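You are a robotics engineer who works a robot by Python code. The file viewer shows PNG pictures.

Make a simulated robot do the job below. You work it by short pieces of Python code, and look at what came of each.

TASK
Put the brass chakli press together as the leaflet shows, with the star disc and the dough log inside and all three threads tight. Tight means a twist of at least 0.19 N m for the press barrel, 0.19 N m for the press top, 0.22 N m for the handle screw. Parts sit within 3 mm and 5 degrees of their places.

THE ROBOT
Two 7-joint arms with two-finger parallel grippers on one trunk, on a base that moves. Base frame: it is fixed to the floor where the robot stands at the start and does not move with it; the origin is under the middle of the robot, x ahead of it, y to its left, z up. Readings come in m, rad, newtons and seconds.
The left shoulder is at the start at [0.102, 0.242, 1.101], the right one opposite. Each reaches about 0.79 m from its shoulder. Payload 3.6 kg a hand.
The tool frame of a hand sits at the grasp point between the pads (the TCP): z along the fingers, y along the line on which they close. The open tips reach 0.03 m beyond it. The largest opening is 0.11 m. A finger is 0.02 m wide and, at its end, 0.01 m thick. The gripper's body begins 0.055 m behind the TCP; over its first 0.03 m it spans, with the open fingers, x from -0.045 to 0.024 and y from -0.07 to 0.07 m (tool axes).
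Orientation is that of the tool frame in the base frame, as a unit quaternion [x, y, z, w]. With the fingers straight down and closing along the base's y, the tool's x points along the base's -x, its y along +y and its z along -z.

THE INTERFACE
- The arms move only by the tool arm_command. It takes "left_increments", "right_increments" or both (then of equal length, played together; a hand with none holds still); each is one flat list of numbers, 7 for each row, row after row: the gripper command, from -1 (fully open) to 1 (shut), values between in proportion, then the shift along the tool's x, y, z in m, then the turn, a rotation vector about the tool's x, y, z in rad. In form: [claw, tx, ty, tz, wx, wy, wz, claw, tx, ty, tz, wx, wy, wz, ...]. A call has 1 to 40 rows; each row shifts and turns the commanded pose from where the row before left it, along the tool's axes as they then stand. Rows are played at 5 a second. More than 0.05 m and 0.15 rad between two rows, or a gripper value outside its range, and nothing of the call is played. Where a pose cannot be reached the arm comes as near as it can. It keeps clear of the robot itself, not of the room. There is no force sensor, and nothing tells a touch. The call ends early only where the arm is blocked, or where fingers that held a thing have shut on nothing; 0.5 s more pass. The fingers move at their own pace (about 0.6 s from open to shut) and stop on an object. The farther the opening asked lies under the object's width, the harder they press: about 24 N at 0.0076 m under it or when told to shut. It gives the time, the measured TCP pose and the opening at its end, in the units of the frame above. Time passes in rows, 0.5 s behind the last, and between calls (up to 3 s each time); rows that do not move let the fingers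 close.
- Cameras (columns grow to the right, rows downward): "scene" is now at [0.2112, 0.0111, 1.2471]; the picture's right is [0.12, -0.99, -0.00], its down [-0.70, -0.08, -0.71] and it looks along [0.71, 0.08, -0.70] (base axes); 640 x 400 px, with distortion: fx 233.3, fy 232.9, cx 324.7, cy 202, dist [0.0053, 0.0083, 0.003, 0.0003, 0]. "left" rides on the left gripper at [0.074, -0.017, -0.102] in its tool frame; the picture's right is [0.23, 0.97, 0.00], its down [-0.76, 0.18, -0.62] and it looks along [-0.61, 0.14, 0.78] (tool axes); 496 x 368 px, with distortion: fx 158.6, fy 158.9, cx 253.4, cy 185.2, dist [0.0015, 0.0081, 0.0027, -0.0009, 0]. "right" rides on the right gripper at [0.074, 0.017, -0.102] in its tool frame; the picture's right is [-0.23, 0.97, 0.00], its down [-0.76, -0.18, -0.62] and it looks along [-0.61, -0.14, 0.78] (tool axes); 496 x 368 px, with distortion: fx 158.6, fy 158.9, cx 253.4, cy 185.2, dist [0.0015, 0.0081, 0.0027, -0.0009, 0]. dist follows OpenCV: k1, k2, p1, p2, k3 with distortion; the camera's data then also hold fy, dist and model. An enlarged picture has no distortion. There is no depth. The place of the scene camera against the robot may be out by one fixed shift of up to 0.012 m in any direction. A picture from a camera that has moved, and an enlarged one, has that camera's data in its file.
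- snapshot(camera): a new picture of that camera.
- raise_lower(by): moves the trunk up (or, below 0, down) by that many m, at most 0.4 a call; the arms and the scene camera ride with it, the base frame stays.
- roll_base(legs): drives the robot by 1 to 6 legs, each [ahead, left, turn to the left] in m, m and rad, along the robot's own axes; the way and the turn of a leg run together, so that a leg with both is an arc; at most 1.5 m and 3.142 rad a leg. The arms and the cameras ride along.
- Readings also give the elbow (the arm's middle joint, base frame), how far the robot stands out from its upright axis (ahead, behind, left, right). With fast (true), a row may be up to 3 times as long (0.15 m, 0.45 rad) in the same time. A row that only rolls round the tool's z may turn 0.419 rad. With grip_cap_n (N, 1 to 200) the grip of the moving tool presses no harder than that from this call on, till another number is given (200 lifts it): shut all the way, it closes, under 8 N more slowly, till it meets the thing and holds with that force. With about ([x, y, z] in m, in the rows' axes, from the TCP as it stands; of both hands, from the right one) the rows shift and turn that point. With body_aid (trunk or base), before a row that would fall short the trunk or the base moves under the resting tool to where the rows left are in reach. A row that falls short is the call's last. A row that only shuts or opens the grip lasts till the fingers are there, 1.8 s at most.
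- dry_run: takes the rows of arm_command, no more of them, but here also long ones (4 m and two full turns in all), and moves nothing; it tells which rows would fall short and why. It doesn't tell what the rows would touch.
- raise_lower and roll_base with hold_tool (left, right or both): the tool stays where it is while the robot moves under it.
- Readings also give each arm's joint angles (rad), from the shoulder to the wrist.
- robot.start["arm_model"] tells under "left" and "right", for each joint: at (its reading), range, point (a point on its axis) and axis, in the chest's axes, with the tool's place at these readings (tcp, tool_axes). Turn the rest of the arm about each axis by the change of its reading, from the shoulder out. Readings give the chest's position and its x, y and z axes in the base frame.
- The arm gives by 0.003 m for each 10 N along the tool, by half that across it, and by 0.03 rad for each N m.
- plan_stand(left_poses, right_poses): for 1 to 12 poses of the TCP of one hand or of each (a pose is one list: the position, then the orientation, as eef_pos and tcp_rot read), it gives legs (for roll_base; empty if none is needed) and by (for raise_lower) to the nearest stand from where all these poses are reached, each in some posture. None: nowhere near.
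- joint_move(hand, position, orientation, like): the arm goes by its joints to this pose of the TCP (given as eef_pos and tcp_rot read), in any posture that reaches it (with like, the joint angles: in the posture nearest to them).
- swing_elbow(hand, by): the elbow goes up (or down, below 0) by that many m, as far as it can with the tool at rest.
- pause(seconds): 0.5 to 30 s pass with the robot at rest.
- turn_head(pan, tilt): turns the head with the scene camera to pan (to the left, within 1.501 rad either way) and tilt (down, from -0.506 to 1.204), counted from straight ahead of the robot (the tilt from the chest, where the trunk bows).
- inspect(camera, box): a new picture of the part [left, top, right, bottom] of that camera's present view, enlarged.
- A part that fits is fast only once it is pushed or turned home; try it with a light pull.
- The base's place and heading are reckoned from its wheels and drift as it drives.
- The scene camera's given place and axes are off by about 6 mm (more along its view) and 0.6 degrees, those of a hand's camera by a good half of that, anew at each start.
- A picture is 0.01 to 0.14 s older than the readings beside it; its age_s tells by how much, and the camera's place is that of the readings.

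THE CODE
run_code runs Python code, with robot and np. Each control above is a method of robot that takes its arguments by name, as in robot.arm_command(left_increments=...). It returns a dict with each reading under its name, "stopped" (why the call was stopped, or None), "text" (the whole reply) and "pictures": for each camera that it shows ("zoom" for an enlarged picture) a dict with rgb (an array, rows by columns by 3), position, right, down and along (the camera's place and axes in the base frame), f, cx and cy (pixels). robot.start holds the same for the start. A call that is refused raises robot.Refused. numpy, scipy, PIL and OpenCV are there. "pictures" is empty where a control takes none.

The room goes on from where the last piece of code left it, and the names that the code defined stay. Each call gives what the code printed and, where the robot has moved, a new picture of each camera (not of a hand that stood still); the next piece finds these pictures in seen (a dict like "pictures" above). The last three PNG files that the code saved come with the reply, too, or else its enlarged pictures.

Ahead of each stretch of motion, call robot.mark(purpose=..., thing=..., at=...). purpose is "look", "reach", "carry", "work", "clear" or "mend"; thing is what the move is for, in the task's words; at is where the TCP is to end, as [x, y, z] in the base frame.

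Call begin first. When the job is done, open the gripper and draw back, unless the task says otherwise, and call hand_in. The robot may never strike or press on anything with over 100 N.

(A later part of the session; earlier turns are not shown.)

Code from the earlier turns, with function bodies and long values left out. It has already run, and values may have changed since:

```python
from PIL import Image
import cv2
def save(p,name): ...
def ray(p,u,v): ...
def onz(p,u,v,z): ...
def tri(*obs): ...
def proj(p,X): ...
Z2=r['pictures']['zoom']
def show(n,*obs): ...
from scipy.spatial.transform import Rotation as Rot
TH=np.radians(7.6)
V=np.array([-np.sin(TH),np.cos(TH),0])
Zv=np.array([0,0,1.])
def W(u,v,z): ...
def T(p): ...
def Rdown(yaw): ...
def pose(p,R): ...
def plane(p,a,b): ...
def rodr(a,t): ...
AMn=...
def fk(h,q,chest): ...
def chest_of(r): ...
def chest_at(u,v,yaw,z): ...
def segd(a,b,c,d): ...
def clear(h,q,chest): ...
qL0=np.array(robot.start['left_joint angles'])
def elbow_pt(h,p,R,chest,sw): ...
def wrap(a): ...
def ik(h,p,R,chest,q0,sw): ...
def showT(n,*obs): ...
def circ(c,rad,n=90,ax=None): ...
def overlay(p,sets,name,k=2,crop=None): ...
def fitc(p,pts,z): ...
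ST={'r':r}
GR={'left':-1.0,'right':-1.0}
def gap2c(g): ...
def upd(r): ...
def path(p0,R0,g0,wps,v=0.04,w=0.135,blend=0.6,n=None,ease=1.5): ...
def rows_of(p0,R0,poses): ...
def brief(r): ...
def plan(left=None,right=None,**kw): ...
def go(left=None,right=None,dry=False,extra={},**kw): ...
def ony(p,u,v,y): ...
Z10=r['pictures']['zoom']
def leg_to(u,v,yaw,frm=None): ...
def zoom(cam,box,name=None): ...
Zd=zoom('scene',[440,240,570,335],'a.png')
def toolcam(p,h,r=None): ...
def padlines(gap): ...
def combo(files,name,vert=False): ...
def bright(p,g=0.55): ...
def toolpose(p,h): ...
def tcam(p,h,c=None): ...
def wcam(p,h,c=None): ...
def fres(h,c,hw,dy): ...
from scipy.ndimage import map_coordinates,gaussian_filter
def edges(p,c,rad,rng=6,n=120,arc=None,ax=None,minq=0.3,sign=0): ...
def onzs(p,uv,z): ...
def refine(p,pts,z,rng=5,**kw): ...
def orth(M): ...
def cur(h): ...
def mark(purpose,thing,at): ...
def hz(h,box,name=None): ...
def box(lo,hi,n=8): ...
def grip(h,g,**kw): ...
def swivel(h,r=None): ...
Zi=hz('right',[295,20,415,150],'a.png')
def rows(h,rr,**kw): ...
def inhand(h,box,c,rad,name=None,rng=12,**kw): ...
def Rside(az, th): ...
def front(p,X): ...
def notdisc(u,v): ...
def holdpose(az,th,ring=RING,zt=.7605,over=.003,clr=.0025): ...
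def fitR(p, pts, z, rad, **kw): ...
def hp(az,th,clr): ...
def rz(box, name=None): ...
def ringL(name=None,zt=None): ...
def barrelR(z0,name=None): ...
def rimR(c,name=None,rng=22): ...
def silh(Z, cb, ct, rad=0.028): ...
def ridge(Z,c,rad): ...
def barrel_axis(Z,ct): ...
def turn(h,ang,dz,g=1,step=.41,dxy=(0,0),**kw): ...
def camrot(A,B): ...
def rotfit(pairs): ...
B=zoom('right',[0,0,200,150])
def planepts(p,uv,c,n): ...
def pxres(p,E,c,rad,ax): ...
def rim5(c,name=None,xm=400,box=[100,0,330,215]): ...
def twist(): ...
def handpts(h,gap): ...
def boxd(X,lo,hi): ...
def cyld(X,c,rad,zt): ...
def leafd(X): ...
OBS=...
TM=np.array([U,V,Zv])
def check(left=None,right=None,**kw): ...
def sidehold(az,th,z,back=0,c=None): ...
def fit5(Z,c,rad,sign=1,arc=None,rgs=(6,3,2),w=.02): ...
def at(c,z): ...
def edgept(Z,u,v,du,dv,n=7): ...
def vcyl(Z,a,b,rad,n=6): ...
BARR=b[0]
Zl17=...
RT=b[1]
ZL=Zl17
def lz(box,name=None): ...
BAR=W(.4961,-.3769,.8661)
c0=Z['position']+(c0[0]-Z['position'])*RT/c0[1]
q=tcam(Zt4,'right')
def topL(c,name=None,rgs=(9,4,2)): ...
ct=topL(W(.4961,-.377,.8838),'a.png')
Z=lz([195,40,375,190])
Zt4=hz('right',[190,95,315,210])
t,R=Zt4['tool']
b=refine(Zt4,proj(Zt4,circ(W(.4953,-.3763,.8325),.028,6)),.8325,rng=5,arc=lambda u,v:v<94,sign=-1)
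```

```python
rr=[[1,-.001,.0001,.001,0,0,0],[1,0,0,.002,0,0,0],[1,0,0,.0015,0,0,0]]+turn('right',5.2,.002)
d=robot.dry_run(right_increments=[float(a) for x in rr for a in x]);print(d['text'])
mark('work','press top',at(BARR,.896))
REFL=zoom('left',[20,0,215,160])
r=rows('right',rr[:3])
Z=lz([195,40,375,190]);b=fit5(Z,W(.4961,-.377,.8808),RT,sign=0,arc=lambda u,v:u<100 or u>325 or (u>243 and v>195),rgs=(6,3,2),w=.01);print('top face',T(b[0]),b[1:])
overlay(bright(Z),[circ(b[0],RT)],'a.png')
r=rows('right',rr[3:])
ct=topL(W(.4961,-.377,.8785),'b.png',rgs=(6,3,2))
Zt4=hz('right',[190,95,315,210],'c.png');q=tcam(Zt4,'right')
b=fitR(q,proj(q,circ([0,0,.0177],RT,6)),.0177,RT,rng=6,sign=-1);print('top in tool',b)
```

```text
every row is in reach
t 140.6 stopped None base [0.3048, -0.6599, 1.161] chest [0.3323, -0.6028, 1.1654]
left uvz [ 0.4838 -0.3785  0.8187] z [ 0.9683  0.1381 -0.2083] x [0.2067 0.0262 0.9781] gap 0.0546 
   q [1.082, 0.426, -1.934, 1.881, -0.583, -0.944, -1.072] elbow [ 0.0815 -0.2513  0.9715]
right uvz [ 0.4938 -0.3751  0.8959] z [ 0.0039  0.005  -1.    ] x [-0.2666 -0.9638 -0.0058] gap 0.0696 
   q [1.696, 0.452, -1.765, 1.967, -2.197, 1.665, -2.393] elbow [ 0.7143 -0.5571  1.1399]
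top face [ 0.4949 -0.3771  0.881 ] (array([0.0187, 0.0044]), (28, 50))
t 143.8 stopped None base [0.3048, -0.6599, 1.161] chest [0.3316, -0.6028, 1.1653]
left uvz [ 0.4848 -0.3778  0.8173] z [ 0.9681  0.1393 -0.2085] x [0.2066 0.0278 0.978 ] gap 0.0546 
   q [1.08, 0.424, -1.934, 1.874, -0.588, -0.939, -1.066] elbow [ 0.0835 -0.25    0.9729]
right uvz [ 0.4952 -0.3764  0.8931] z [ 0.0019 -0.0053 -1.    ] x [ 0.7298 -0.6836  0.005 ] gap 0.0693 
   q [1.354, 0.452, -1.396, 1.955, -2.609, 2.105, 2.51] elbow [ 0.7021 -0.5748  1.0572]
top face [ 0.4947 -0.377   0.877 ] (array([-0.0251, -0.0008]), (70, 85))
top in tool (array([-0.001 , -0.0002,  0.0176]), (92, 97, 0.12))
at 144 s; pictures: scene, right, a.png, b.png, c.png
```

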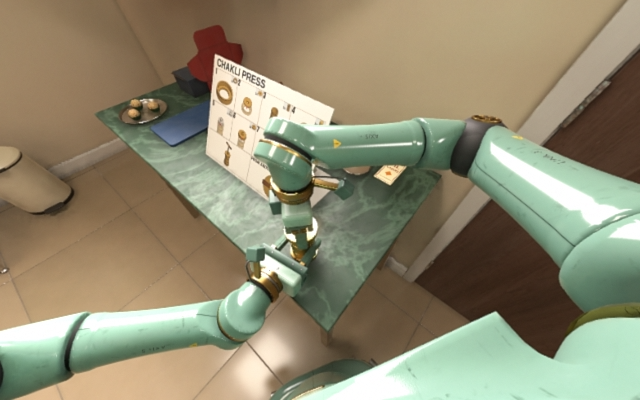

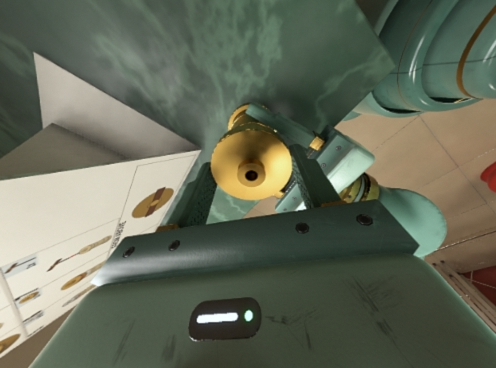

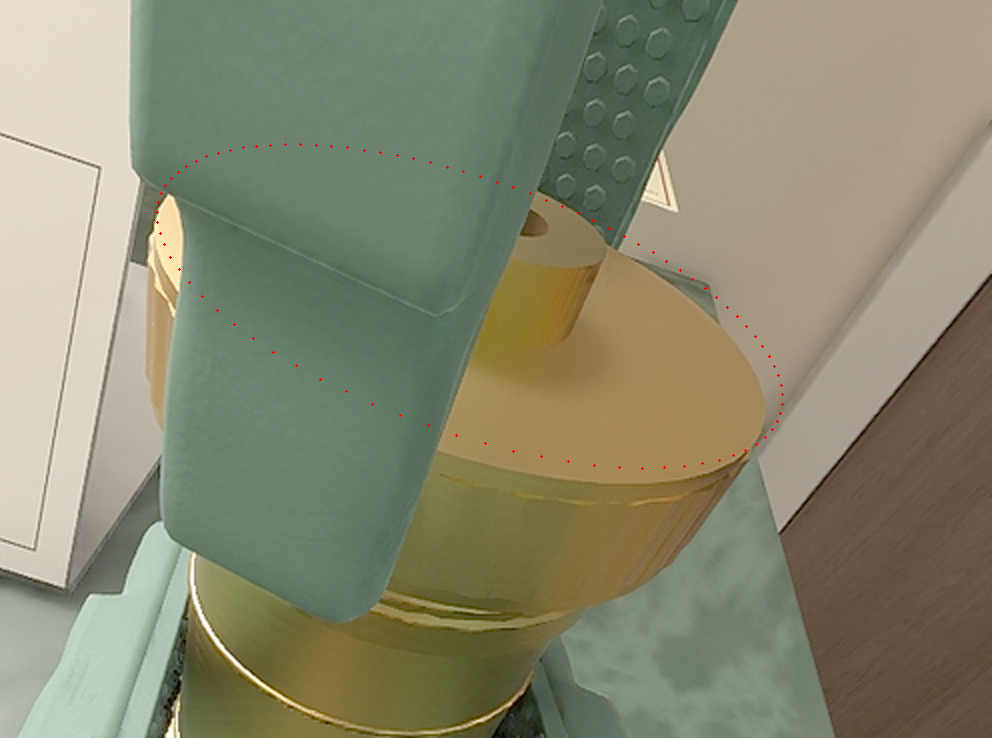

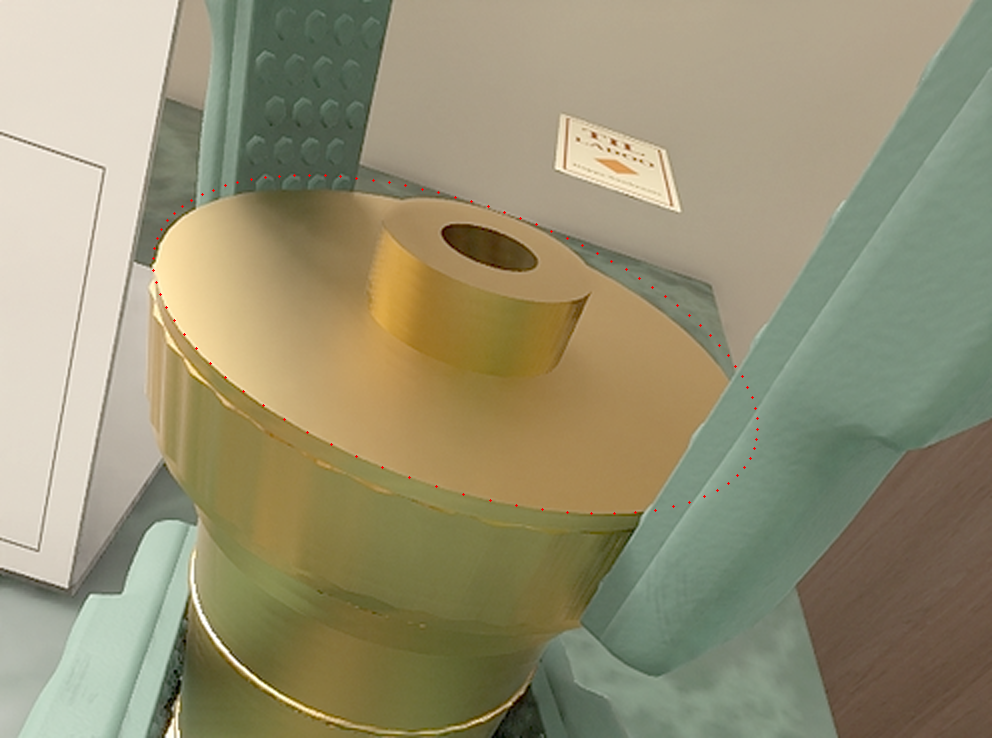

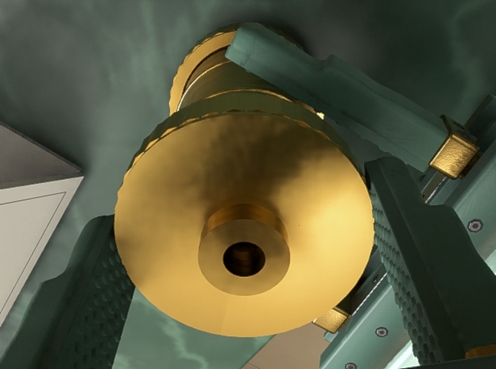

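```python
def holeL(z0,name=None):
    Z=lz([195,40,375,190]);im=gaussian_filter(np.asarray(Z['rgb']).astype(float)[...,0],.8);best=[]
    for z in np.arange(z0-.004,z0+.004,.0001):
        for dv in np.arange(-.002,.0021,.00025):
            c=at(BAR,z)+dv*V;a=proj(Z,circ(c,.0048,24));b=proj(Z,circ(c,.0061,24))
            best.append(((map_coordinates(im,[b[:,1],b[:,0]],order=1)-map_coordinates(im,[a[:,1],a[:,0]],order=1)).mean(),z,dv))
    s,z,dv=max(best);print('hole z',round(z,4),'dv',round(dv,4),'score',round(s,1))
    if name: overlay(bright(Z),[circ(at(BAR,z)+dv*V,.0054,30),circ(at(BAR,z-.008)+dv*V,RT)],name)
    return z
def twistL():
    B=zoom('left',[20,0,215,160]);p1,p2=camrot(REFL,B);print('holder turn',rotfit([(REFL,p1,p2)]),len(p1),np.median(p2-p1,0))
def toptool(name=None):
    Z=hz('right',[190,95,315,210],name);q=tcam(Z,'right')
    b=fitR(q,proj(q,circ([0,0,.0177],RT,6)),.0177,RT,rng=11,sign=-1);print('top in tool',b);return b[0]
hz0=holeL(.884);twistL()
g7=gap2c(.081)
r=rows('right',[[g7,0,0,0,0,0,0]]+turn('right',-5.2,0,g=g7))
c=toptool('a.png');hz0=holeL(.884,'b.png');twistL()
```

```text
hole z 0.8835 dv 0.0 score 74.5
holder turn (array([0.0001, 0.0002, 0.0023]), np.float64(0.9195402298850575)) 87 [1.7958 0.0181]
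t 147.4 stopped None base [0.3049, -0.6599, 1.161] chest [0.3316, -0.6026, 1.1652]
left uvz [ 0.4848 -0.3779  0.8172] z [ 0.9681  0.1393 -0.2085] x [0.2066 0.0278 0.978 ] gap 0.0546 
   q [1.079, 0.424, -1.934, 1.874, -0.59, -0.941, -1.065] elbow [ 0.0835 -0.25    0.9729]
right uvz [ 0.4948 -0.3757  0.8933] z [ 0.0033  0.0022 -1.    ] x [-0.2585 -0.966  -0.003 ] gap 0.0813 
   q [1.96, 0.358, -2.079, 1.962, -1.897, 1.297, -2.248] elbow [ 0.693  -0.5421  1.2157]
top in tool (array([-0.0005,  0.0001,  0.0184]), (116, 116, 0.08))
hole z 0.8835 dv 0.0 score 14.8
Traceback (most recent call last):
  File "code106", line 19, in <module>
    c=toptool('a.png');hz0=holeL(.884,'b.png');twistL()
                                               ~~~~~~^^
  File "code106", line 12, in twistL
    B=zoom('left',[20,0,215,160]);p1,p2=camrot(REFL,B);print('holder turn',rotfit([(REFL,p1,p2)]),len(p1),np.median(p2-p1,0))
                                                                           ~~~~~~^^^^^^^^^^^^^^^^
  File "code70", line 7, in rotfit
    s=least_squares(lambda w:(Rot.from_rotvec(w).apply(Bv)-A).ravel()*1e3,np.zeros(3),loss='cauchy',f_scale=.5,x_scale=1e-3)
  File "code70", line 7, in <lambda>
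    s=least_squares(lambda w:(Rot.from_rotvec(w).apply(Bv)-A).ravel()*1e3,np.zeros(3),loss='cauchy',f_scale=.5,x_scale=1e-3)
                              ~~~~~~~~~~~~~~~~~~~~~~~~^^^^
ValueError: Expected input of shape (3,) or (P, 3), got (0,).
at 147 s; pictures: scene, right, a.png, b.png
```

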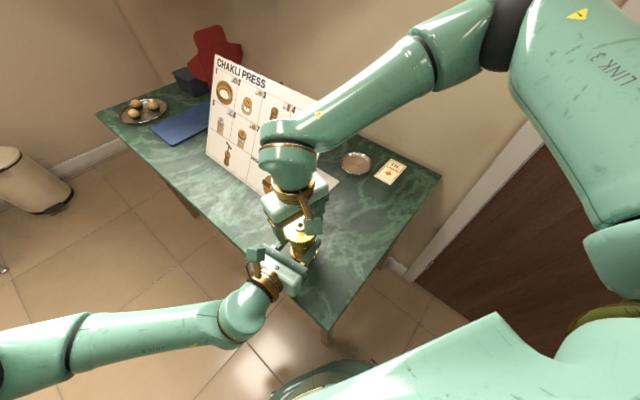

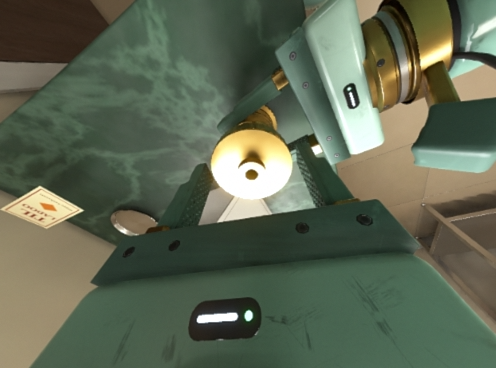

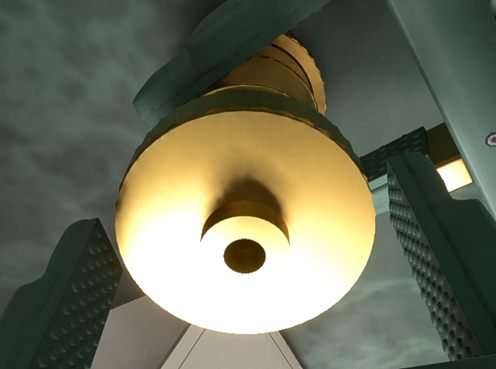

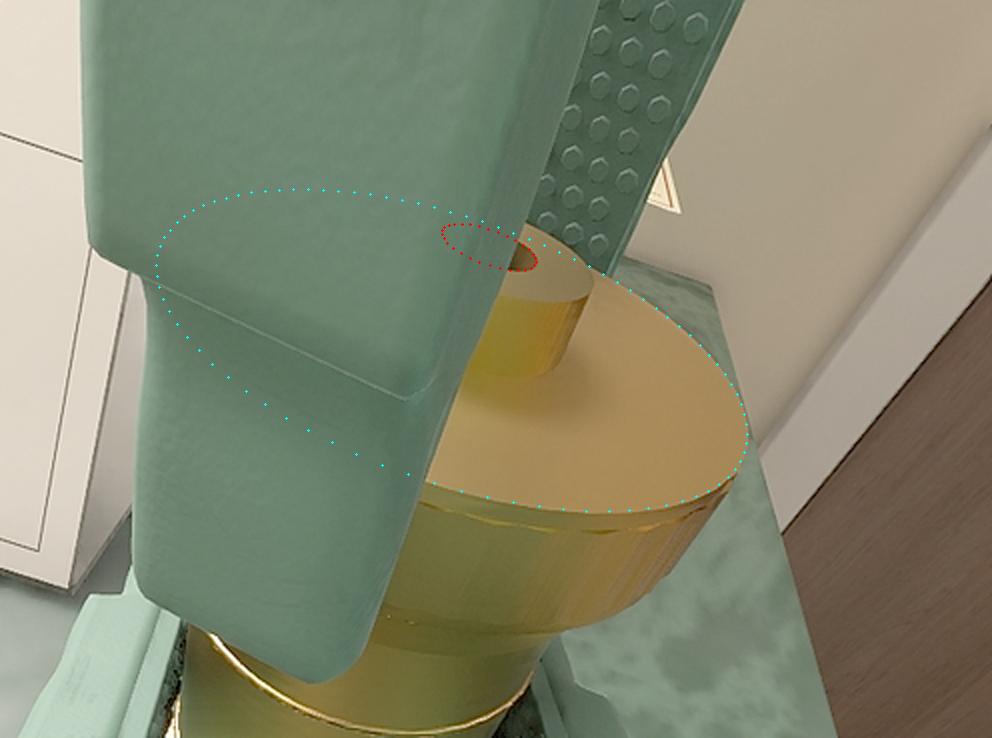

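```python
def nrm(p):
    g=np.log(np.asarray(p['rgb']).astype(float).mean(2)+8);return np.clip(128+200*(gaussian_filter(g,.8)-gaussian_filter(g,8)),0,255).astype(np.uint8)
def camrot(A,B):
    a,b=nrm(A),nrm(B);p=cv2.goodFeaturesToTrack(a,200,0.02,8);p2,st,er=cv2.calcOpticalFlowPyrLK(a,b,p,None,winSize=(25,25),maxLevel=2)
    ok=(st[:,0]==1)&(er[:,0]<12);return p[ok,0],p2[ok,0]
REFL=zoom('left',[330,0,496,150])
def twistL():
    B=zoom('left',[330,0,496,150]);p1,p2=camrot(REFL,B);print('holder turn far',rotfit([(REFL,p1,p2)]),len(p1))
    B=zoom('left',[20,0,200,160]);p1,p2=camrot(REFL2,B);print('holder turn leaflet',rotfit([(REFL2,p1,p2)]),len(p1))
    print('holder reading',T(Rot.from_matrix(cur('left')[1]@RL0.T).as_rotvec()))
REFL2=zoom('left',[20,0,200,160]);RL0=cur('left')[1]
rr=[[1,0,0,0,0,0,0]]+turn('right',5.1,.0024,dxy=(-.0003,0))
d=robot.dry_run(right_increments=[float(a) for x in rr for a in x]);print(d['text'])
if 'every row' in d['text']:
    r=rows('right',rr)
    hz0=holeL(.8815,'a.png');c=toptool();twistL()
```

```text
every row is in reach
t 151.5 stopped None base [0.3048, -0.6599, 1.161] chest [0.3314, -0.6029, 1.1653]
left uvz [ 0.4848 -0.378   0.8172] z [ 0.9687  0.1353 -0.2083] x [0.2067 0.0259 0.9781] gap 0.0546 
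   q [1.08, 0.424, -1.934, 1.874, -0.592, -0.939, -1.065] elbow [ 0.0835 -0.25    0.9729]
right uvz [ 0.4937 -0.376   0.8931] z [ 0.004 -0.006 -1.   ] x [ 0.7894 -0.6138  0.0068] gap 0.0687 
   q [1.393, 0.456, -1.443, 1.953, -2.555, 2.046, 2.463] elbow [ 0.7052 -0.5715  1.066 ]
hole z 0.8815 dv 0.0 score 81.3
top in tool (array([-0.0004, -0.0002,  0.0185]), (91, 99, 0.12))
holder turn far (array([ 0.0001,  0.    , -0.0013]), np.float64(0.8333333333333334)) 6
holder turn leaflet (array([-0.0003,  0.0001, -0.0012]), np.float64(1.0)) 73
holder reading [ 0.0006 -0.0003 -0.0025]
at 151 s; pictures: scene, right, a.png
```

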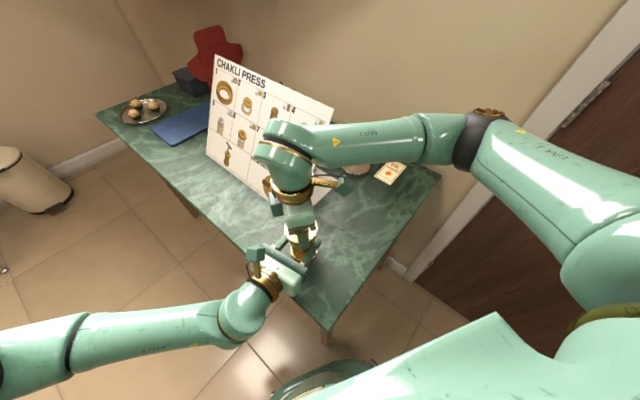

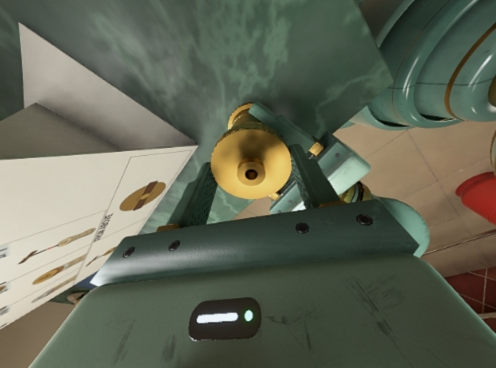

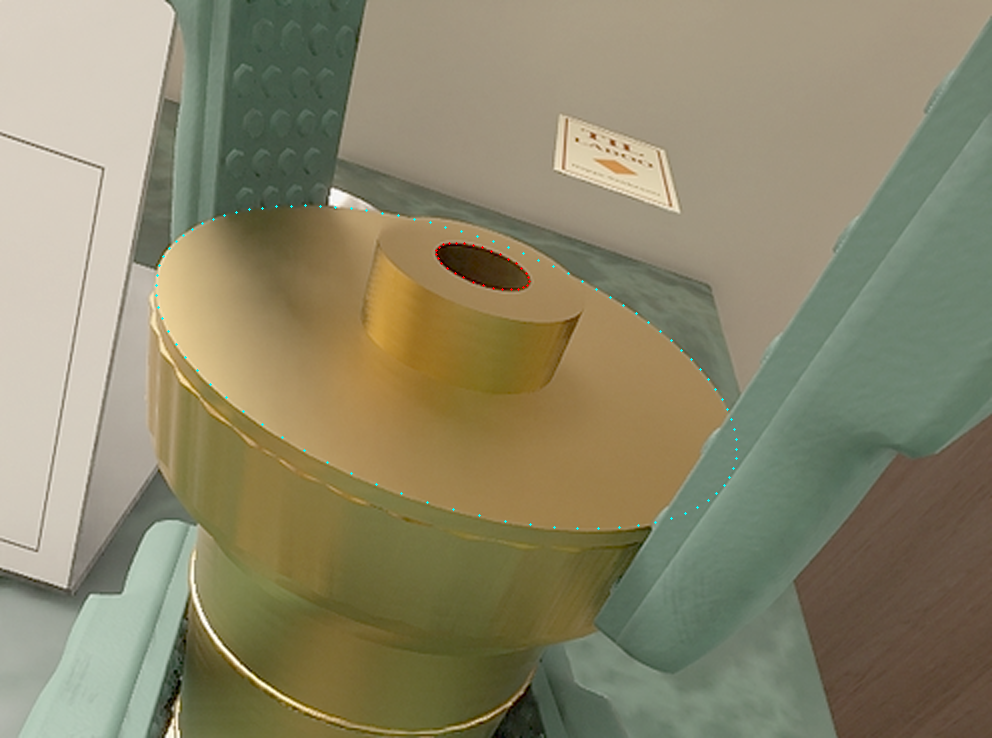

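```python
rr=[[g7,0,0,0,0,0,0]]+turn('right',-5.1,-.0003,g=g7)+[[1,0,0,0,0,0,0]]+turn('right',5.1,.0021)
d=robot.dry_run(right_increments=[float(a) for x in rr for a in x]);print(d['text'])
if 'every row' in d['text']:
    r=rows('right',rr)
    hz0=holeL(.8795,'a.png');c=toptool();twistL()
```

```text
every row is in reach
t 159.0 stopped None base [0.3049, -0.6599, 1.161] chest [0.3315, -0.6029, 1.1651]
left uvz [ 0.4848 -0.3781  0.8172] z [ 0.9679  0.1408 -0.2083] x [0.2066 0.0265 0.9781] gap 0.0546 
   q [1.08, 0.424, -1.934, 1.874, -0.592, -0.939, -1.065] elbow [ 0.0835 -0.25    0.9729]
right uvz [ 0.4946 -0.3758  0.8887] z [ 0.0021 -0.0052 -1.    ] x [ 0.7882 -0.6154  0.0049] gap 0.0687 
   q [1.388, 0.457, -1.445, 1.953, -2.557, 2.039, 2.466] elbow [ 0.7086 -0.5759  1.0659]
hole z 0.8795 dv 0.0 score 86.5
top in tool (array([-0.0001, -0.0002,  0.0179]), (89, 97, 0.11))
holder turn far (array([-0.0005, -0.0003, -0.0014]), np.float64(0.5714285714285714)) 7
holder turn leaflet (array([-0.0009, -0.0003, -0.0016]), np.float64(1.0)) 73
holder reading [ 0.0006 -0.0004 -0.0007]
at 159 s; pictures: scene, a.png
```

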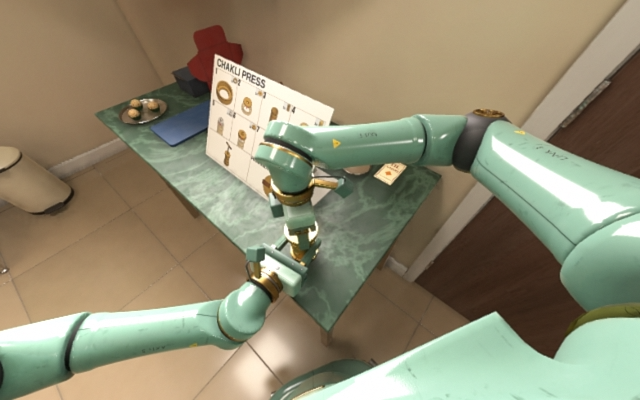

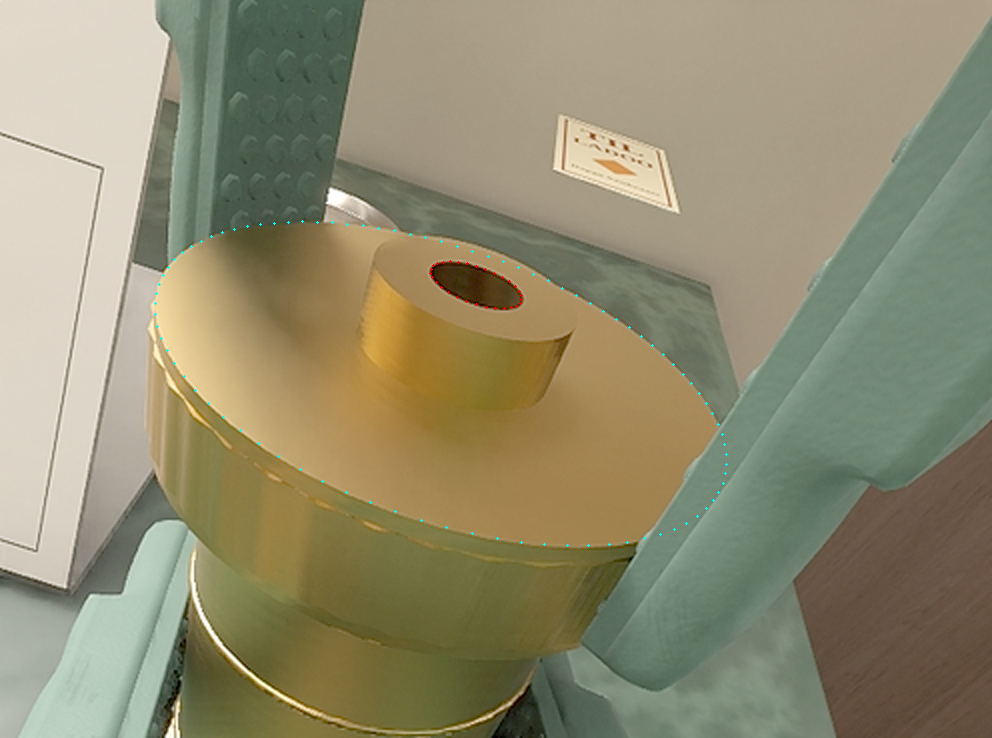

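```python
rr=[[g7,0,0,0,0,0,0]]+turn('right',-5.1,-.0005,g=g7)+[[1,0,0,0,0,0,0]]+turn('right',4.0,.0015,step=.37)
d=robot.dry_run(right_increments=[float(a) for x in rr for a in x]);print(d['text'])
if 'every row' in d['text']:
    r=rows('right',rr)
    hz0=holeL(.878,'a.png');c=toptool('b.png');twistL()
```

```text
every row is in reach
t 166.4 stopped None base [0.3048, -0.66, 1.161] chest [0.3315, -0.6031, 1.1651]
left uvz [ 0.4836 -0.3791  0.8181] z [ 0.9688  0.1294 -0.2115] x [0.2096 0.0282 0.9774] gap 0.055 
   q [1.084, 0.426, -1.937, 1.876, -0.595, -0.93, -1.063] elbow [ 0.0822 -0.248   0.9747]
right uvz [ 0.4953 -0.3771  0.8888] z [ 0.0043 -0.0013 -1.    ] x [0.9015 0.4328 0.0033] gap 0.0693 
   q [1.555, 0.466, -1.637, 1.957, -2.347, 1.81, 1.513] elbow [ 0.7123 -0.5663  1.1064]
hole z 0.8784 dv -0.0002 score 97.6
top in tool (array([-0.0023, -0.0002,  0.0181]), (100, 105, 0.11))
holder turn far (array([-0.0037,  0.0022, -0.0095]), np.float64(0.2608695652173913)) 23
holder turn leaflet (array([-0.0036,  0.0026, -0.0092]), np.float64(1.0)) 43
holder reading [-0.0026  0.0015 -0.0093]
at 166 s; pictures: scene, right, a.png, b.png
```

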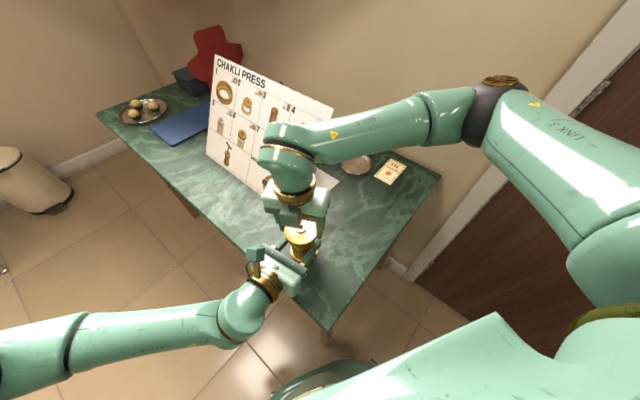

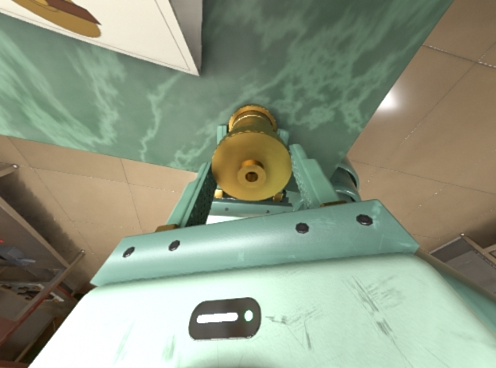

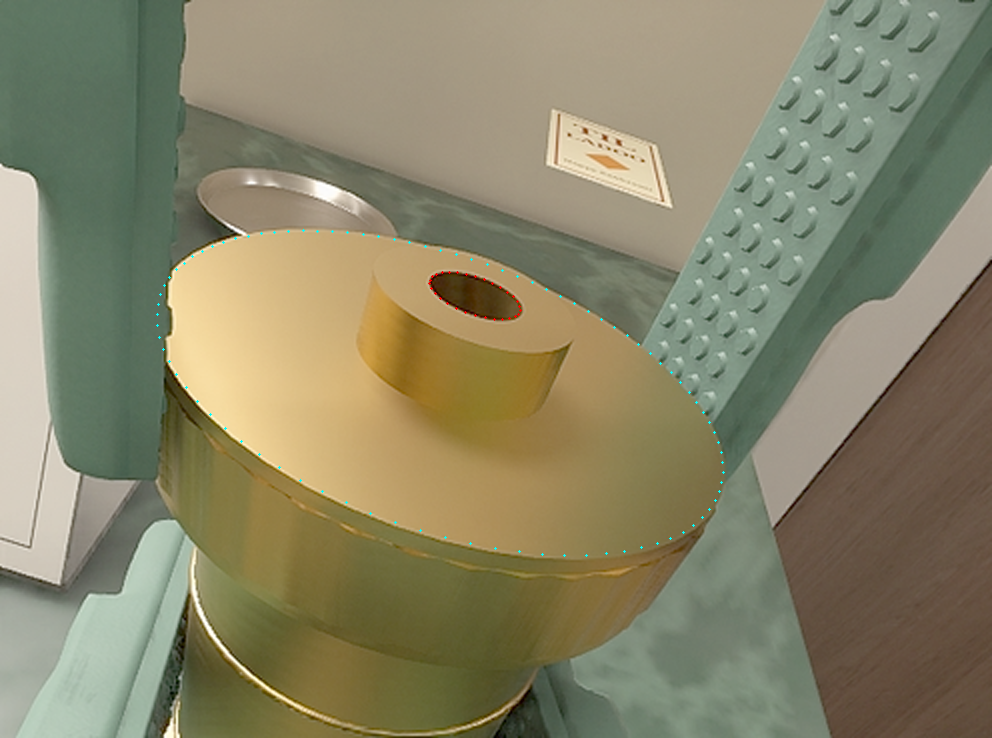

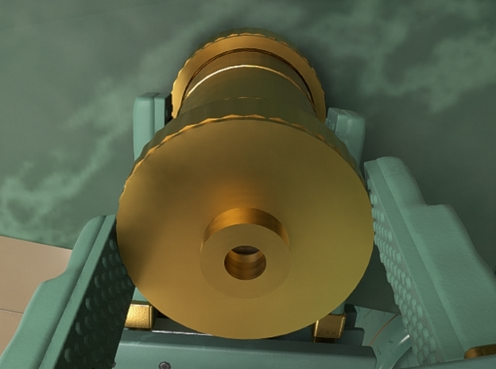

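```python
K5=lz([200,95,330,190])
r=rows('right',[[1,-.0005,0,0,0,0,.05],[1,-.0005,0,0,0,0,.14],[1,0,0,0,0,0,.14],[1,0,0,0,0,0,.1]],grip_cap_n=22)
hz0=holeL(.878);c=toptool();twistL();K6=lz([200,95,330,190])
Image.fromarray(np.hstack([bright(K5)['rgb'],bright(K6)['rgb']])).resize((1984,738),Image.BICUBIC).save('a.png')
```

```text
t 167.5 stopped None base [0.3048, -0.6599, 1.161] chest [0.3315, -0.6029, 1.1651]
left uvz [ 0.4827 -0.3779  0.8191] z [ 0.9695  0.1268 -0.2097] x [0.2082 0.025  0.9778] gap 0.055 
   q [1.086, 0.431, -1.939, 1.878, -0.602, -0.925, -1.061] elbow [ 0.0829 -0.2513  0.9738]
right uvz [ 0.495  -0.3767  0.8885] z [ 0.0099 -0.0025 -0.9999] x [0.9995 0.0295 0.0098] gap 0.0693 
   q [1.499, 0.463, -1.576, 1.955, -2.421, 1.89, 1.885] elbow [ 0.7118 -0.5661  1.0911]
hole z 0.8788 dv 0.0 score 106.8
top in tool (array([-0.0021, -0.0002,  0.0177]), (97, 99, 0.16))
holder turn far (array([-0.0008,  0.002 , -0.0133]), np.float64(0.8333333333333334)) 6
holder turn leaflet (array([ 0.0019,  0.0057, -0.0088]), np.float64(0.9859154929577465)) 71
holder reading [-0.0006  0.0007 -0.0127]
at 167 s; pictures: scene, right, a.png
```

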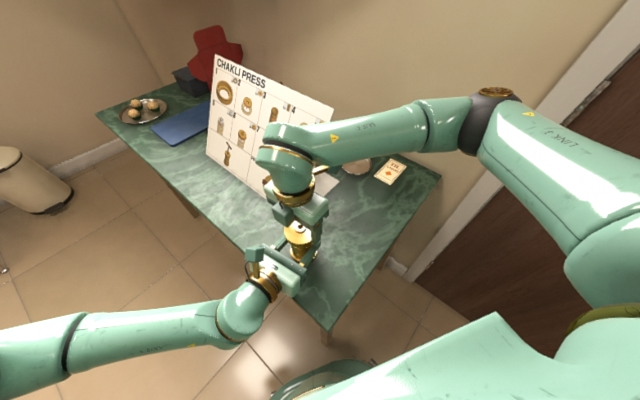

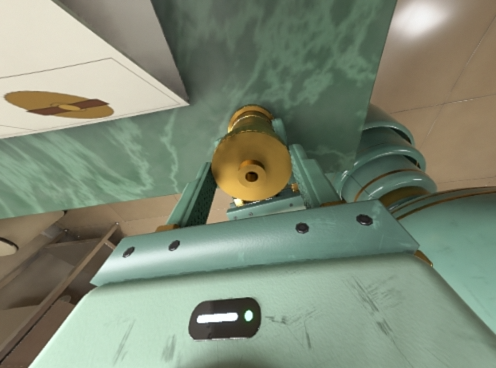

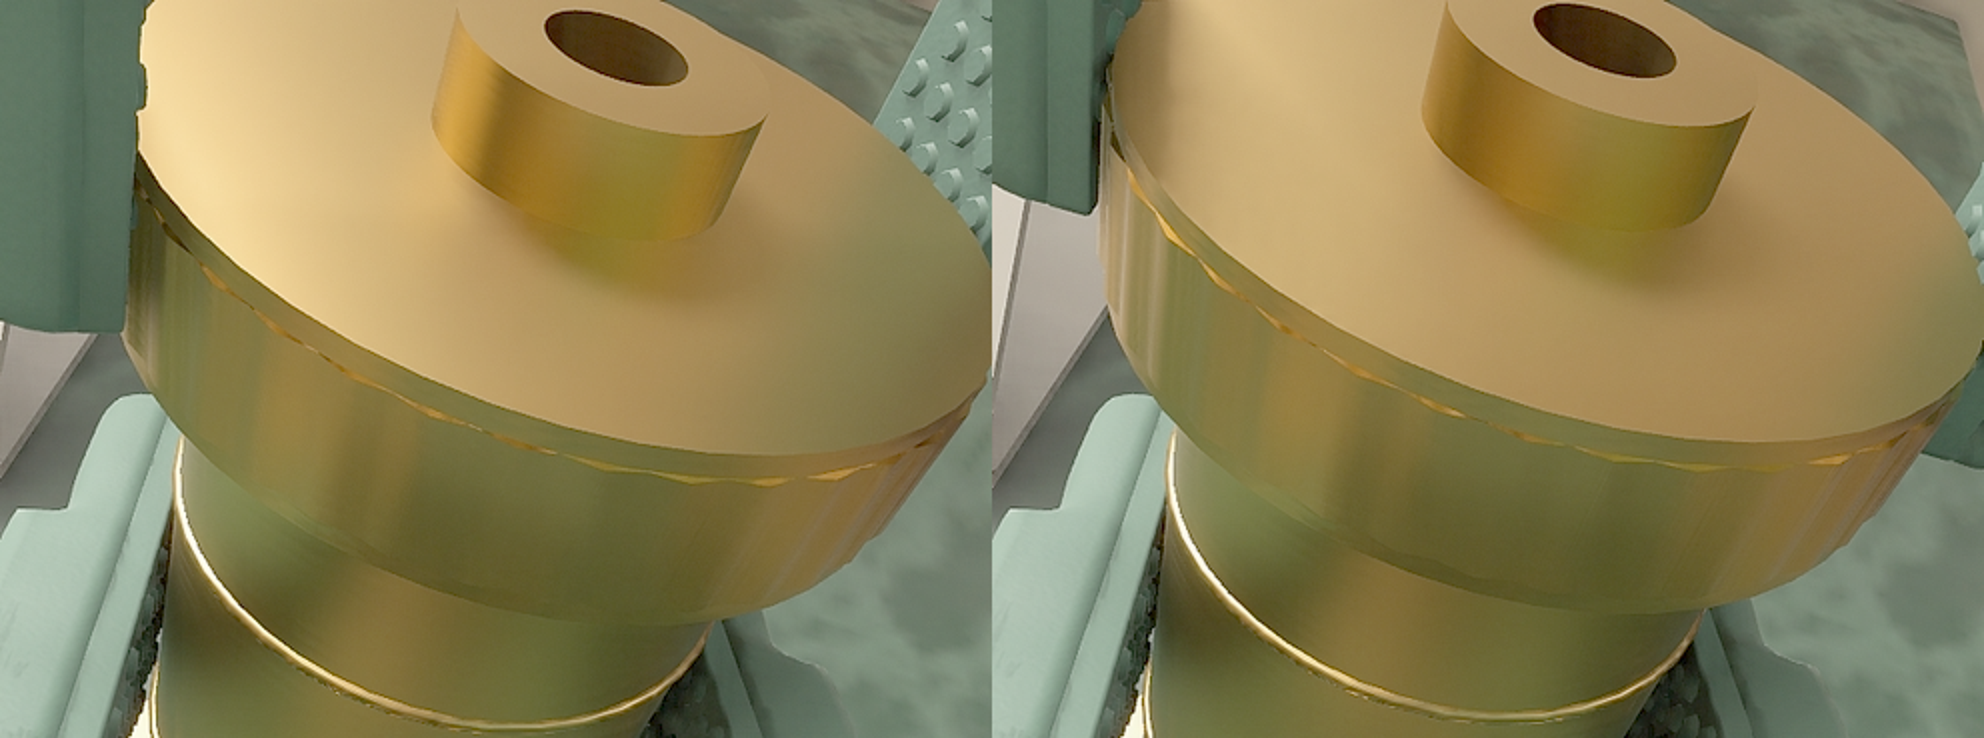

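```python
Z2w=wcam(Z2,'left');Z10w=wcam(Z10,'left')
showT('hub top',(Zi,320,74),(Zd,257,101),(Z2w,359,253))
showT('bar far',(Zi,365,88),(Zd,248,57),(Z2w,353,289))
showT('bar near',(Zi,270,62),(Zd,258,166),(Z2w,365,208))
showT('block hole',(Z10w,428,181),(Zd,205,184))
print('block base',T(onz(Z10w,350,143,.772)))
press=W(.505,-.372,0);hd=W(.858,.117,.89)
for st in [(.21,-.05,-.5),(.21,-.1,-.45),(.21,-.1,-.6),(.19,-.05,-.6),(.21,-.15,-.5),(.21,0,-.6)]:
    ch=chest_at(*st,1.165);sr=ch[0]+ch[1]@AMn['right']['pt'][1];sl=ch[0]+ch[1]@AMn['left']['pt'][1]
    Rz=rodr(Zv,TH+st[2]);rr_=Rz.T@(press-W(st[0],st[1],0))
    print(st,'press',rr_[:2].round(3),'sr',T(sr).round(3),'sl',T(sl).round(3),'reach',round(np.linalg.norm(hd+[0,0,.19]-sl),3))
    s=ik('left',hd,Rdown(0),ch,qL0,0.0);print('   handle',s[0].round(2),round(s[2],2),clear('left',s[0],ch))
    s=ik('left',press+[0,0,1.0],Rdown(0),ch,qL0,0.0);print('   screw',s[0].round(2),round(s[2],2),clear('left',s[0],ch))
    for az in (-10,10,30,50):
        Rs=Rside(np.radians(az),np.radians(12));p=press+[0,0,.815]-.012*Rs[:,2]
        s=ik('right',p,Rs,ch,[1.08,.42,-1.93,1.88,-1,.9,-1],0.0);print('   hold R',az,s[0].round(2),round(s[1],3),round(s[2],2),clear('right',s[0],ch)['el'])
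```

```text
hub top [0.8747 0.1123 0.8634] [0.0081 0.0053 0.0054]
bar far [0.9176 0.1089 0.8561] [0.0077 0.0047 0.006 ]
bar near [0.8362 0.1149 0.8566] [0.0071 0.0049 0.005 ]
block hole [0.8822 0.1135 0.7931] [0.0007 0.0007]
block base [0.8598 0.118  0.772 ]
(0.21, -0.05, -0.5) press [ 0.413 -0.141] sr [ 0.173 -0.305  1.161] sl [0.405 0.119 1.161] reach 0.461
   handle [ 1.36  1.24 -1.31  1.6   1.98 -1.75  1.39] 0.89 {'leaf': np.float64(0.122), 'panel': np.float64(0.116), 'el': array([0.648, 0.312, 1.118])}
   screw [ 1.81 -0.21 -1.53  1.37  2.26 -1.97  2.73] 0.19 {'leaf': np.float64(0.168), 'panel': np.float64(0.283), 'el': array([ 0.621, -0.107,  1.177])}
   hold R -10 [ 0.94  0.86 -1.95  2.16 -0.55 -1.5  -0.79] 0.0 0.36 [ 0.193 -0.566  0.99 ]
   hold R 10 [ 0.51  1.05 -1.34  2.1  -1.12 -0.62 -0.98] 0.0 0.41 [ 0.105 -0.559  0.991]
   hold R 30 [ 0.42  1.06 -1.07  1.96  0.22  0.27 -2.81] 0.0 0.55 [ 0.095 -0.558  0.994]
   hold R 50 [ 0.62  1.02 -1.13  1.76 -0.59  0.72 -2.23] 0.0 0.75 [ 0.129 -0.568  0.997]
(0.21, -0.1, -0.45) press [ 0.384 -0.117] sr [ 0.186 -0.357  1.161] sl [0.396 0.079 1.161] reach 0.471
   handle [ 1.35  1.25 -1.29  1.54  1.98 -1.75  1.27] 0.88 {'leaf': np.float64(0.111), 'panel': np.float64(0.12), 'el': array([0.626, 0.286, 1.118])}
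   screw [ 1.81 -0.13 -1.52  1.58  2.26 -1.97  2.81] 0.27 {'leaf': np.float64(0.16), 'panel': np.float64(0.269), 'el': array([ 0.64 , -0.117,  1.177])}
   hold R -10 [ 1.13  0.64 -2.28  2.18 -0.23 -2.   -0.5 ] 0.0 0.29 [ 0.294 -0.595  0.989]
   hold R 10 [ 0.71  0.99 -1.69  2.17 -0.94 -0.95 -0.99] 0.0 0.35 [ 0.163 -0.618  0.989]
   hold R 30 [ 0.44  1.06 -1.21  2.07  1.11  0.26  2.54] 0.0 0.45 [ 0.12  -0.612  0.992]
   hold R 50 [ 0.56  1.04 -1.17  1.9  -0.48  0.51 -2.27] 0.0 0.61 [ 0.142 -0.619  0.995]
(0.21, -0.1, -0.6) press [ 0.397 -0.058] sr [ 0.147 -0.35   1.161] sl [0.42  0.049 1.161] reach 0.45
   handle [-2.78  1.7   2.84  1.65  1.97 -1.75  1.26] -1.62 {'leaf': np.float64(0.11), 'panel': np.float64(0.12), 'el': array([0.624, 0.283, 1.118])}
   screw [ 1.81  0.06 -1.52  1.75  2.27 -1.97  2.94] 0.46 {'leaf': np.float64(0.151), 'panel': np.float64(0.247), 'el': array([ 0.673, -0.136,  1.177])}
   hold R -10 [ 1.18  0.52 -2.26  2.12 -0.25 -1.83 -0.6 ] 0.0 0.31 [ 0.257 -0.589  0.991]
   hold R 10 [ 0.98  0.83 -1.92  2.1  -0.85 -0.94 -0.97] 0.0 0.41 [ 0.159 -0.613  0.991]
   hold R 30 [ 0.85  0.92 -1.6   1.99 -1.76 -0.29 -0.49] 0.0 0.53 [ 0.123 -0.614  0.994]
   hold R 50 [ 0.91  0.88 -1.52  1.8  -0.38  0.52 -2.3 ] 0.0 0.72 [ 0.142 -0.617  0.997]
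(0.19, -0.05, -0.6) press [ 0.442 -0.088] sr [ 0.127 -0.3    1.161] sl [0.4   0.099 1.161] reach 0.465
   handle [ 1.12  1.36 -1.06  1.57  1.98 -1.75  1.33] 0.88 {'leaf': np.float64(0.117), 'panel': np.float64(0.118), 'el': array([0.637, 0.3  , 1.118])}
   screw [ 1.81 -0.05 -1.53  1.48  2.26 -1.97  2.77] 0.36 {'leaf': np.float64(0.164), 'panel': np.float64(0.275), 'el': array([ 0.632, -0.112,  1.177])}
   hold R -10 [ 1.09  0.71 -2.02  2.07 -0.46 -1.45 -0.8 ] 0.0 0.44 [ 0.181 -0.558  0.992]
   hold R 10 [ 0.88  0.91 -1.67  2.01 -0.99 -0.66 -0.96] 0.0 0.5 [ 0.109 -0.564  0.993]
   hold R 30 [ 0.82  0.94 -1.45  1.86  0.48  0.27 -2.96] 0.0 0.65 [ 0.098 -0.564  0.996]
   hold R 50 [ 0.93  0.87 -1.44  1.64 -0.49  0.72 -2.25] 0.0 0.88 [ 0.129 -0.568  0.999]
(0.21, -0.15, -0.5) press [ 0.365 -0.053] sr [ 0.173 -0.405  1.161] sl [0.405 0.019 1.161] reach 0.471
   handle [ 0.92  1.4  -0.85  1.54  1.98 -1.75  1.14] 0.88 {'leaf': np.float64(0.099), 'panel': np.float64(0.122), 'el': array([0.606, 0.255, 1.118])}
   screw [ 1.81  0.07 -1.52  1.86  2.27 -1.97  2.94] 0.47 {'leaf': np.float64(0.151), 'panel': np.float64(0.246), 'el': array([ 0.675, -0.138,  1.177])}
   hold R -10 [ 1.24  0.3  -2.44  2.14  0.2  -2.37 -0.19] 0.0 0.13 [ 0.359 -0.59   0.99 ]
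   hold R 10 [ 1.09  0.71 -2.17  2.16 -0.66 -1.36 -0.85] 0.0 0.35 [ 0.248 -0.656  0.99 ]
   hold R 30 [ 0.85  0.93 -1.73  2.1  -1.25 -0.51 -0.94] 0.0 0.42 [ 0.17  -0.668  0.991]
   hold R 50 [ 0.83  0.94 -1.54  1.95 -0.05  0.32 -2.56] 0.0 0.56 [ 0.17  -0.67   0.994]
(0.21, 0, -0.6) press [ 0.454 -0.14 ] sr [ 0.147 -0.25   1.161] sl [0.42  0.149 1.161] reach 0.446
   handle [ 1.27  1.3  -1.22  1.67  1.97 -1.75  1.5 ] 0.84 {'leaf': np.float64(0.132), 'panel': np.float64(0.11), 'el': array([0.67 , 0.334, 1.118])}
   screw [ 1.81 -0.24 -1.53  1.2   2.25 -1.97  2.68] 0.17 {'leaf': np.float64(0.175), 'panel': np.float64(0.293), 'el': array([ 0.608, -0.102,  1.176])}
   hold R -10 [ 0.86  0.92 -1.72  2.07 -0.69 -1.12 -0.92] 0.0 0.44 [ 0.123 -0.512  0.992]
   hold R 10 [ 0.62  1.02 -1.32  1.98 -1.34 -0.4  -0.79] 0.0 0.54 [ 0.075 -0.505  0.994]
   hold R 30 [ 0.65  1.01 -1.2   1.8  -0.15  0.41 -2.42] 0.0 0.72 [ 0.083 -0.509  0.997]
   hold R 50 [ 0.84  0.93 -1.28  1.55 -0.63  0.92 -2.26] 0.0 0.96 [ 0.126 -0.517  0.999]
at 167 s; pictures: none, as the robot has not moved
```

```python
print('steel table feet',[T(onz(wcam(B,'right'),*uv,0)) for uv in [(308,360),(218,337),(101,313)]])
OBS['barrel']=lambda X:np.minimum(cyld(X,T(BAR)[:2],.029,.85),np.hypot(np.maximum(0,np.linalg.norm(X[:,:2]-T(BAR)[:2],axis=1)-.036),np.maximum(0,np.abs(X[:,2]-.866)-.013)))
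OBS.pop('top',None)
def rf(x,y,z,base=None):
    bx,by,h=base if base is not None else ST['r']['robot x, y, heading'];return np.array([bx,by,0])+rodr(Zv,h)@[x,y,z]
yw=ST['r']['robot x, y, heading'][2]-TH
pr,Rr_=cur('right');pl,Rl_=cur('left');g9=gap2c(.09)
sv=dict(GR);GR['left']=GR['right']=g9
RLt=Rside(yw+np.radians(-20),np.pi/2);RRt=Rside(yw+np.radians(75),np.pi/2)
a=dict(right=[(pr+[0,0,.05],Rr_),(rf(.37,-.24,.99),RRt)],
       left=[(pl-.065*Rl_[:,2],Rl_),(rf(.36,.13,.93),Rside(np.radians(25),np.radians(50)),gap2c(.06)),(rf(.37,.24,1.07),RLt,gap2c(.05))])
check(**a);d=go(dry=True,**a);GR.update(sv)
l1=leg_to(0.03,-0.60,yw);p1=W(.03,-.60,0);l2=leg_to(0.15,-0.09,-0.56,frm=[p1[0],p1[1],TH+yw]);print(l1,l2)
def sweep(legs,hands):
    x,y,h=ST['r']['robot x, y, heading'];res={}
    for lg in legs:
        for i in range(30):
            d=rodr(Zv,h+lg[2]/60)@[lg[0]/30,lg[1]/30,0];x+=d[0];y+=d[1];h+=lg[2]/30;Rz=rodr(Zv,h)
            lr=Rz.T@(W(.455,-.497,0)-[x,y,0]);res['leg']=min(res.get('leg',9),np.linalg.norm(np.maximum(np.abs(lr[:2])-[.13,.19],0))-.11);res['umin']=min(res.get('umin',9),T([x,y,0])[0])
            for hh,(p,R) in hands.items():
                X=((p+handpts(hh,.09)@R.T)@Rz.T+[x,y,0])@TM.T
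                for k,f in OBS.items(): res[hh+k]=min(res.get(hh+k,9),f(X).min())
    print({k:round(float(v),3) for k,v in res.items()},T([x,y,0]))
Rb=rodr(Zv,-(yw+TH));sweep([l1,l2],dict(left=(np.array([.37,.24,1.07]),Rb@RLt),right=(np.array([.37,-.24,.99]),Rb@RRt)))
```

```text
steel table feet [array([-0.9791, -0.0418,  0.    ]), array([-1.5255, -0.0309,  0.    ]), array([-2.4365, -0.042 , -0.    ])]
left {'leaf': (0.066, 0), 'table': (0.029, 0), 'card': (0.223, 0), 'barrel': (0.015, 0), 'wall': (0.463, 0)}
right {'leaf': (0.09, 0), 'table': (0.111, 0), 'card': (0.139, 17), 'barrel': (0.009, 0), 'wall': (0.299, 19)}
hands [0.04  0.07  0.082 0.088 0.096 0.095 0.099 0.112 0.132 0.158 0.183 0.205
 0.221 0.238 0.259 0.282 0.288 0.297 0.309 0.314]
20 rows left hand would fall short: row 8, 9, 10, 11, 12, 13, 14, 15, 16, 17, 18, 19, 20 (row 8: joint 4 at its end (1 is at the shoulder); short by 0.006 m and 0.017 rad; another posture of the arm reaches the last pose; with body_aid the robot looks for a place from which the rows are in reach)
[-0.014561304748408057, 0.20705160903723585, 0.0] [0.2617242437341909, 0.5213346550540287, -1.588354976848431]
{'leg': 0.054, 'umin': -0.027, 'leftleaf': 0.051, 'lefttable': 0.28, 'leftcard': 0.377, 'leftbarrel': 0.274, 'leftwall': 0.295, 'rightleaf': 0.133, 'righttable': 0.2, 'rightcard': 0.143, 'rightbarrel': 0.081, 'rightwall': 0.306} [ 0.15   -0.0899  0.    ]
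at 167 s; pictures: scene
```

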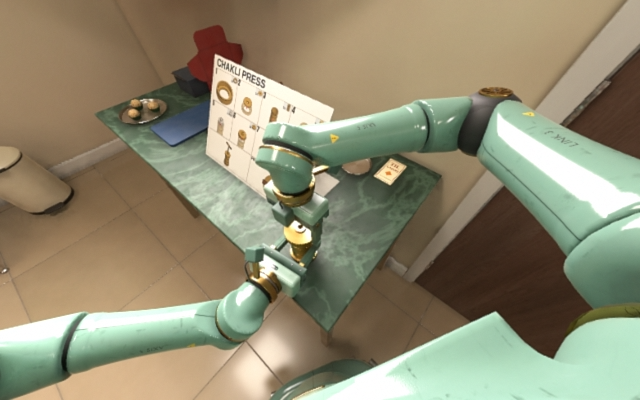

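```python
GR['left']=GR['right']=g9
RLt=Rside(yw+np.radians(75),np.pi/2)
a=dict(right=[(pr+[0,0,.05],Rr_),(rf(.37,-.24,.99),RRt)],
       left=[(pl-.065*Rl_[:,2],Rl_),(rf(.42,.03,.92),Rside(np.radians(20),np.radians(55)),gap2c(.06)),(rf(.40,.12,.99),Rside(np.radians(60),np.radians(85))),(rf(.37,.24,1.07),RLt,gap2c(.05))])
check(**a);d=go(dry=True,**a)
sweep([l1,l2],dict(left=(np.array([.37,.24,1.07]),Rb@RLt)))
if 'every row' in d['text']:
    mark('clear','press top',rf(.37,-.24,.99))
    r=upd(robot.arm_command(right_increments=[g9,0,0,0,0,0,0]*2,left_increments=[1,0,0,0,0,0,0,g9,0,0,0,0,0,0]))
    Zl19=hz('left',[195,40,375,215],'a.png')
    r=go(**a)
else: GR.update(sv)
```

```text
left {'leaf': (0.07, 0), 'table': (0.03, 0), 'card': (0.227, 0), 'barrel': (0.008, 5), 'wall': (0.467, 0)}
right {'leaf': (0.088, 0), 'table': (0.108, 0), 'card': (0.139, 21), 'barrel': (0.009, 0), 'wall': (0.299, 24)}
hands [0.037 0.063 0.075 0.074 0.068 0.056 0.047 0.049 0.056 0.065 0.083 0.102
 0.119 0.139 0.158 0.175 0.196 0.22  0.242 0.255 0.271 0.29  0.313 0.329
 0.335]
25 rows every row is in reach
{'leg': 0.054, 'umin': -0.027, 'leftleaf': 0.056, 'lefttable': 0.28, 'leftcard': 0.345, 'leftbarrel': 0.289, 'leftwall': 0.31} [ 0.15   -0.0899  0.    ]
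t 174.2 stopped None base [0.3048, -0.6599, 1.161] chest [0.3316, -0.6026, 1.165]
left uvz [ 0.1996 -0.2554  1.0692] z [ 0.0027  0.0009 -1.    ] x [-0.6975  0.7166 -0.0012] gap 0.0497 
   q [2.567, 1.005, -2.14, 2.299, 2.51, -1.71, -0.162] elbow [-0.088  -0.2516  1.2921]
right uvz [ 0.6106 -0.5013  0.9902] z [ 0.0027  0.0009 -1.    ] x [-0.6929  0.721  -0.0012] gap 0.0905 
   q [2.019, 1.061, -1.812, 2.344, -2.03, 1.787, -0.606] elbow [ 0.7777 -0.7378  1.2052]
at 174 s; pictures: scene, right, left, a.png
```

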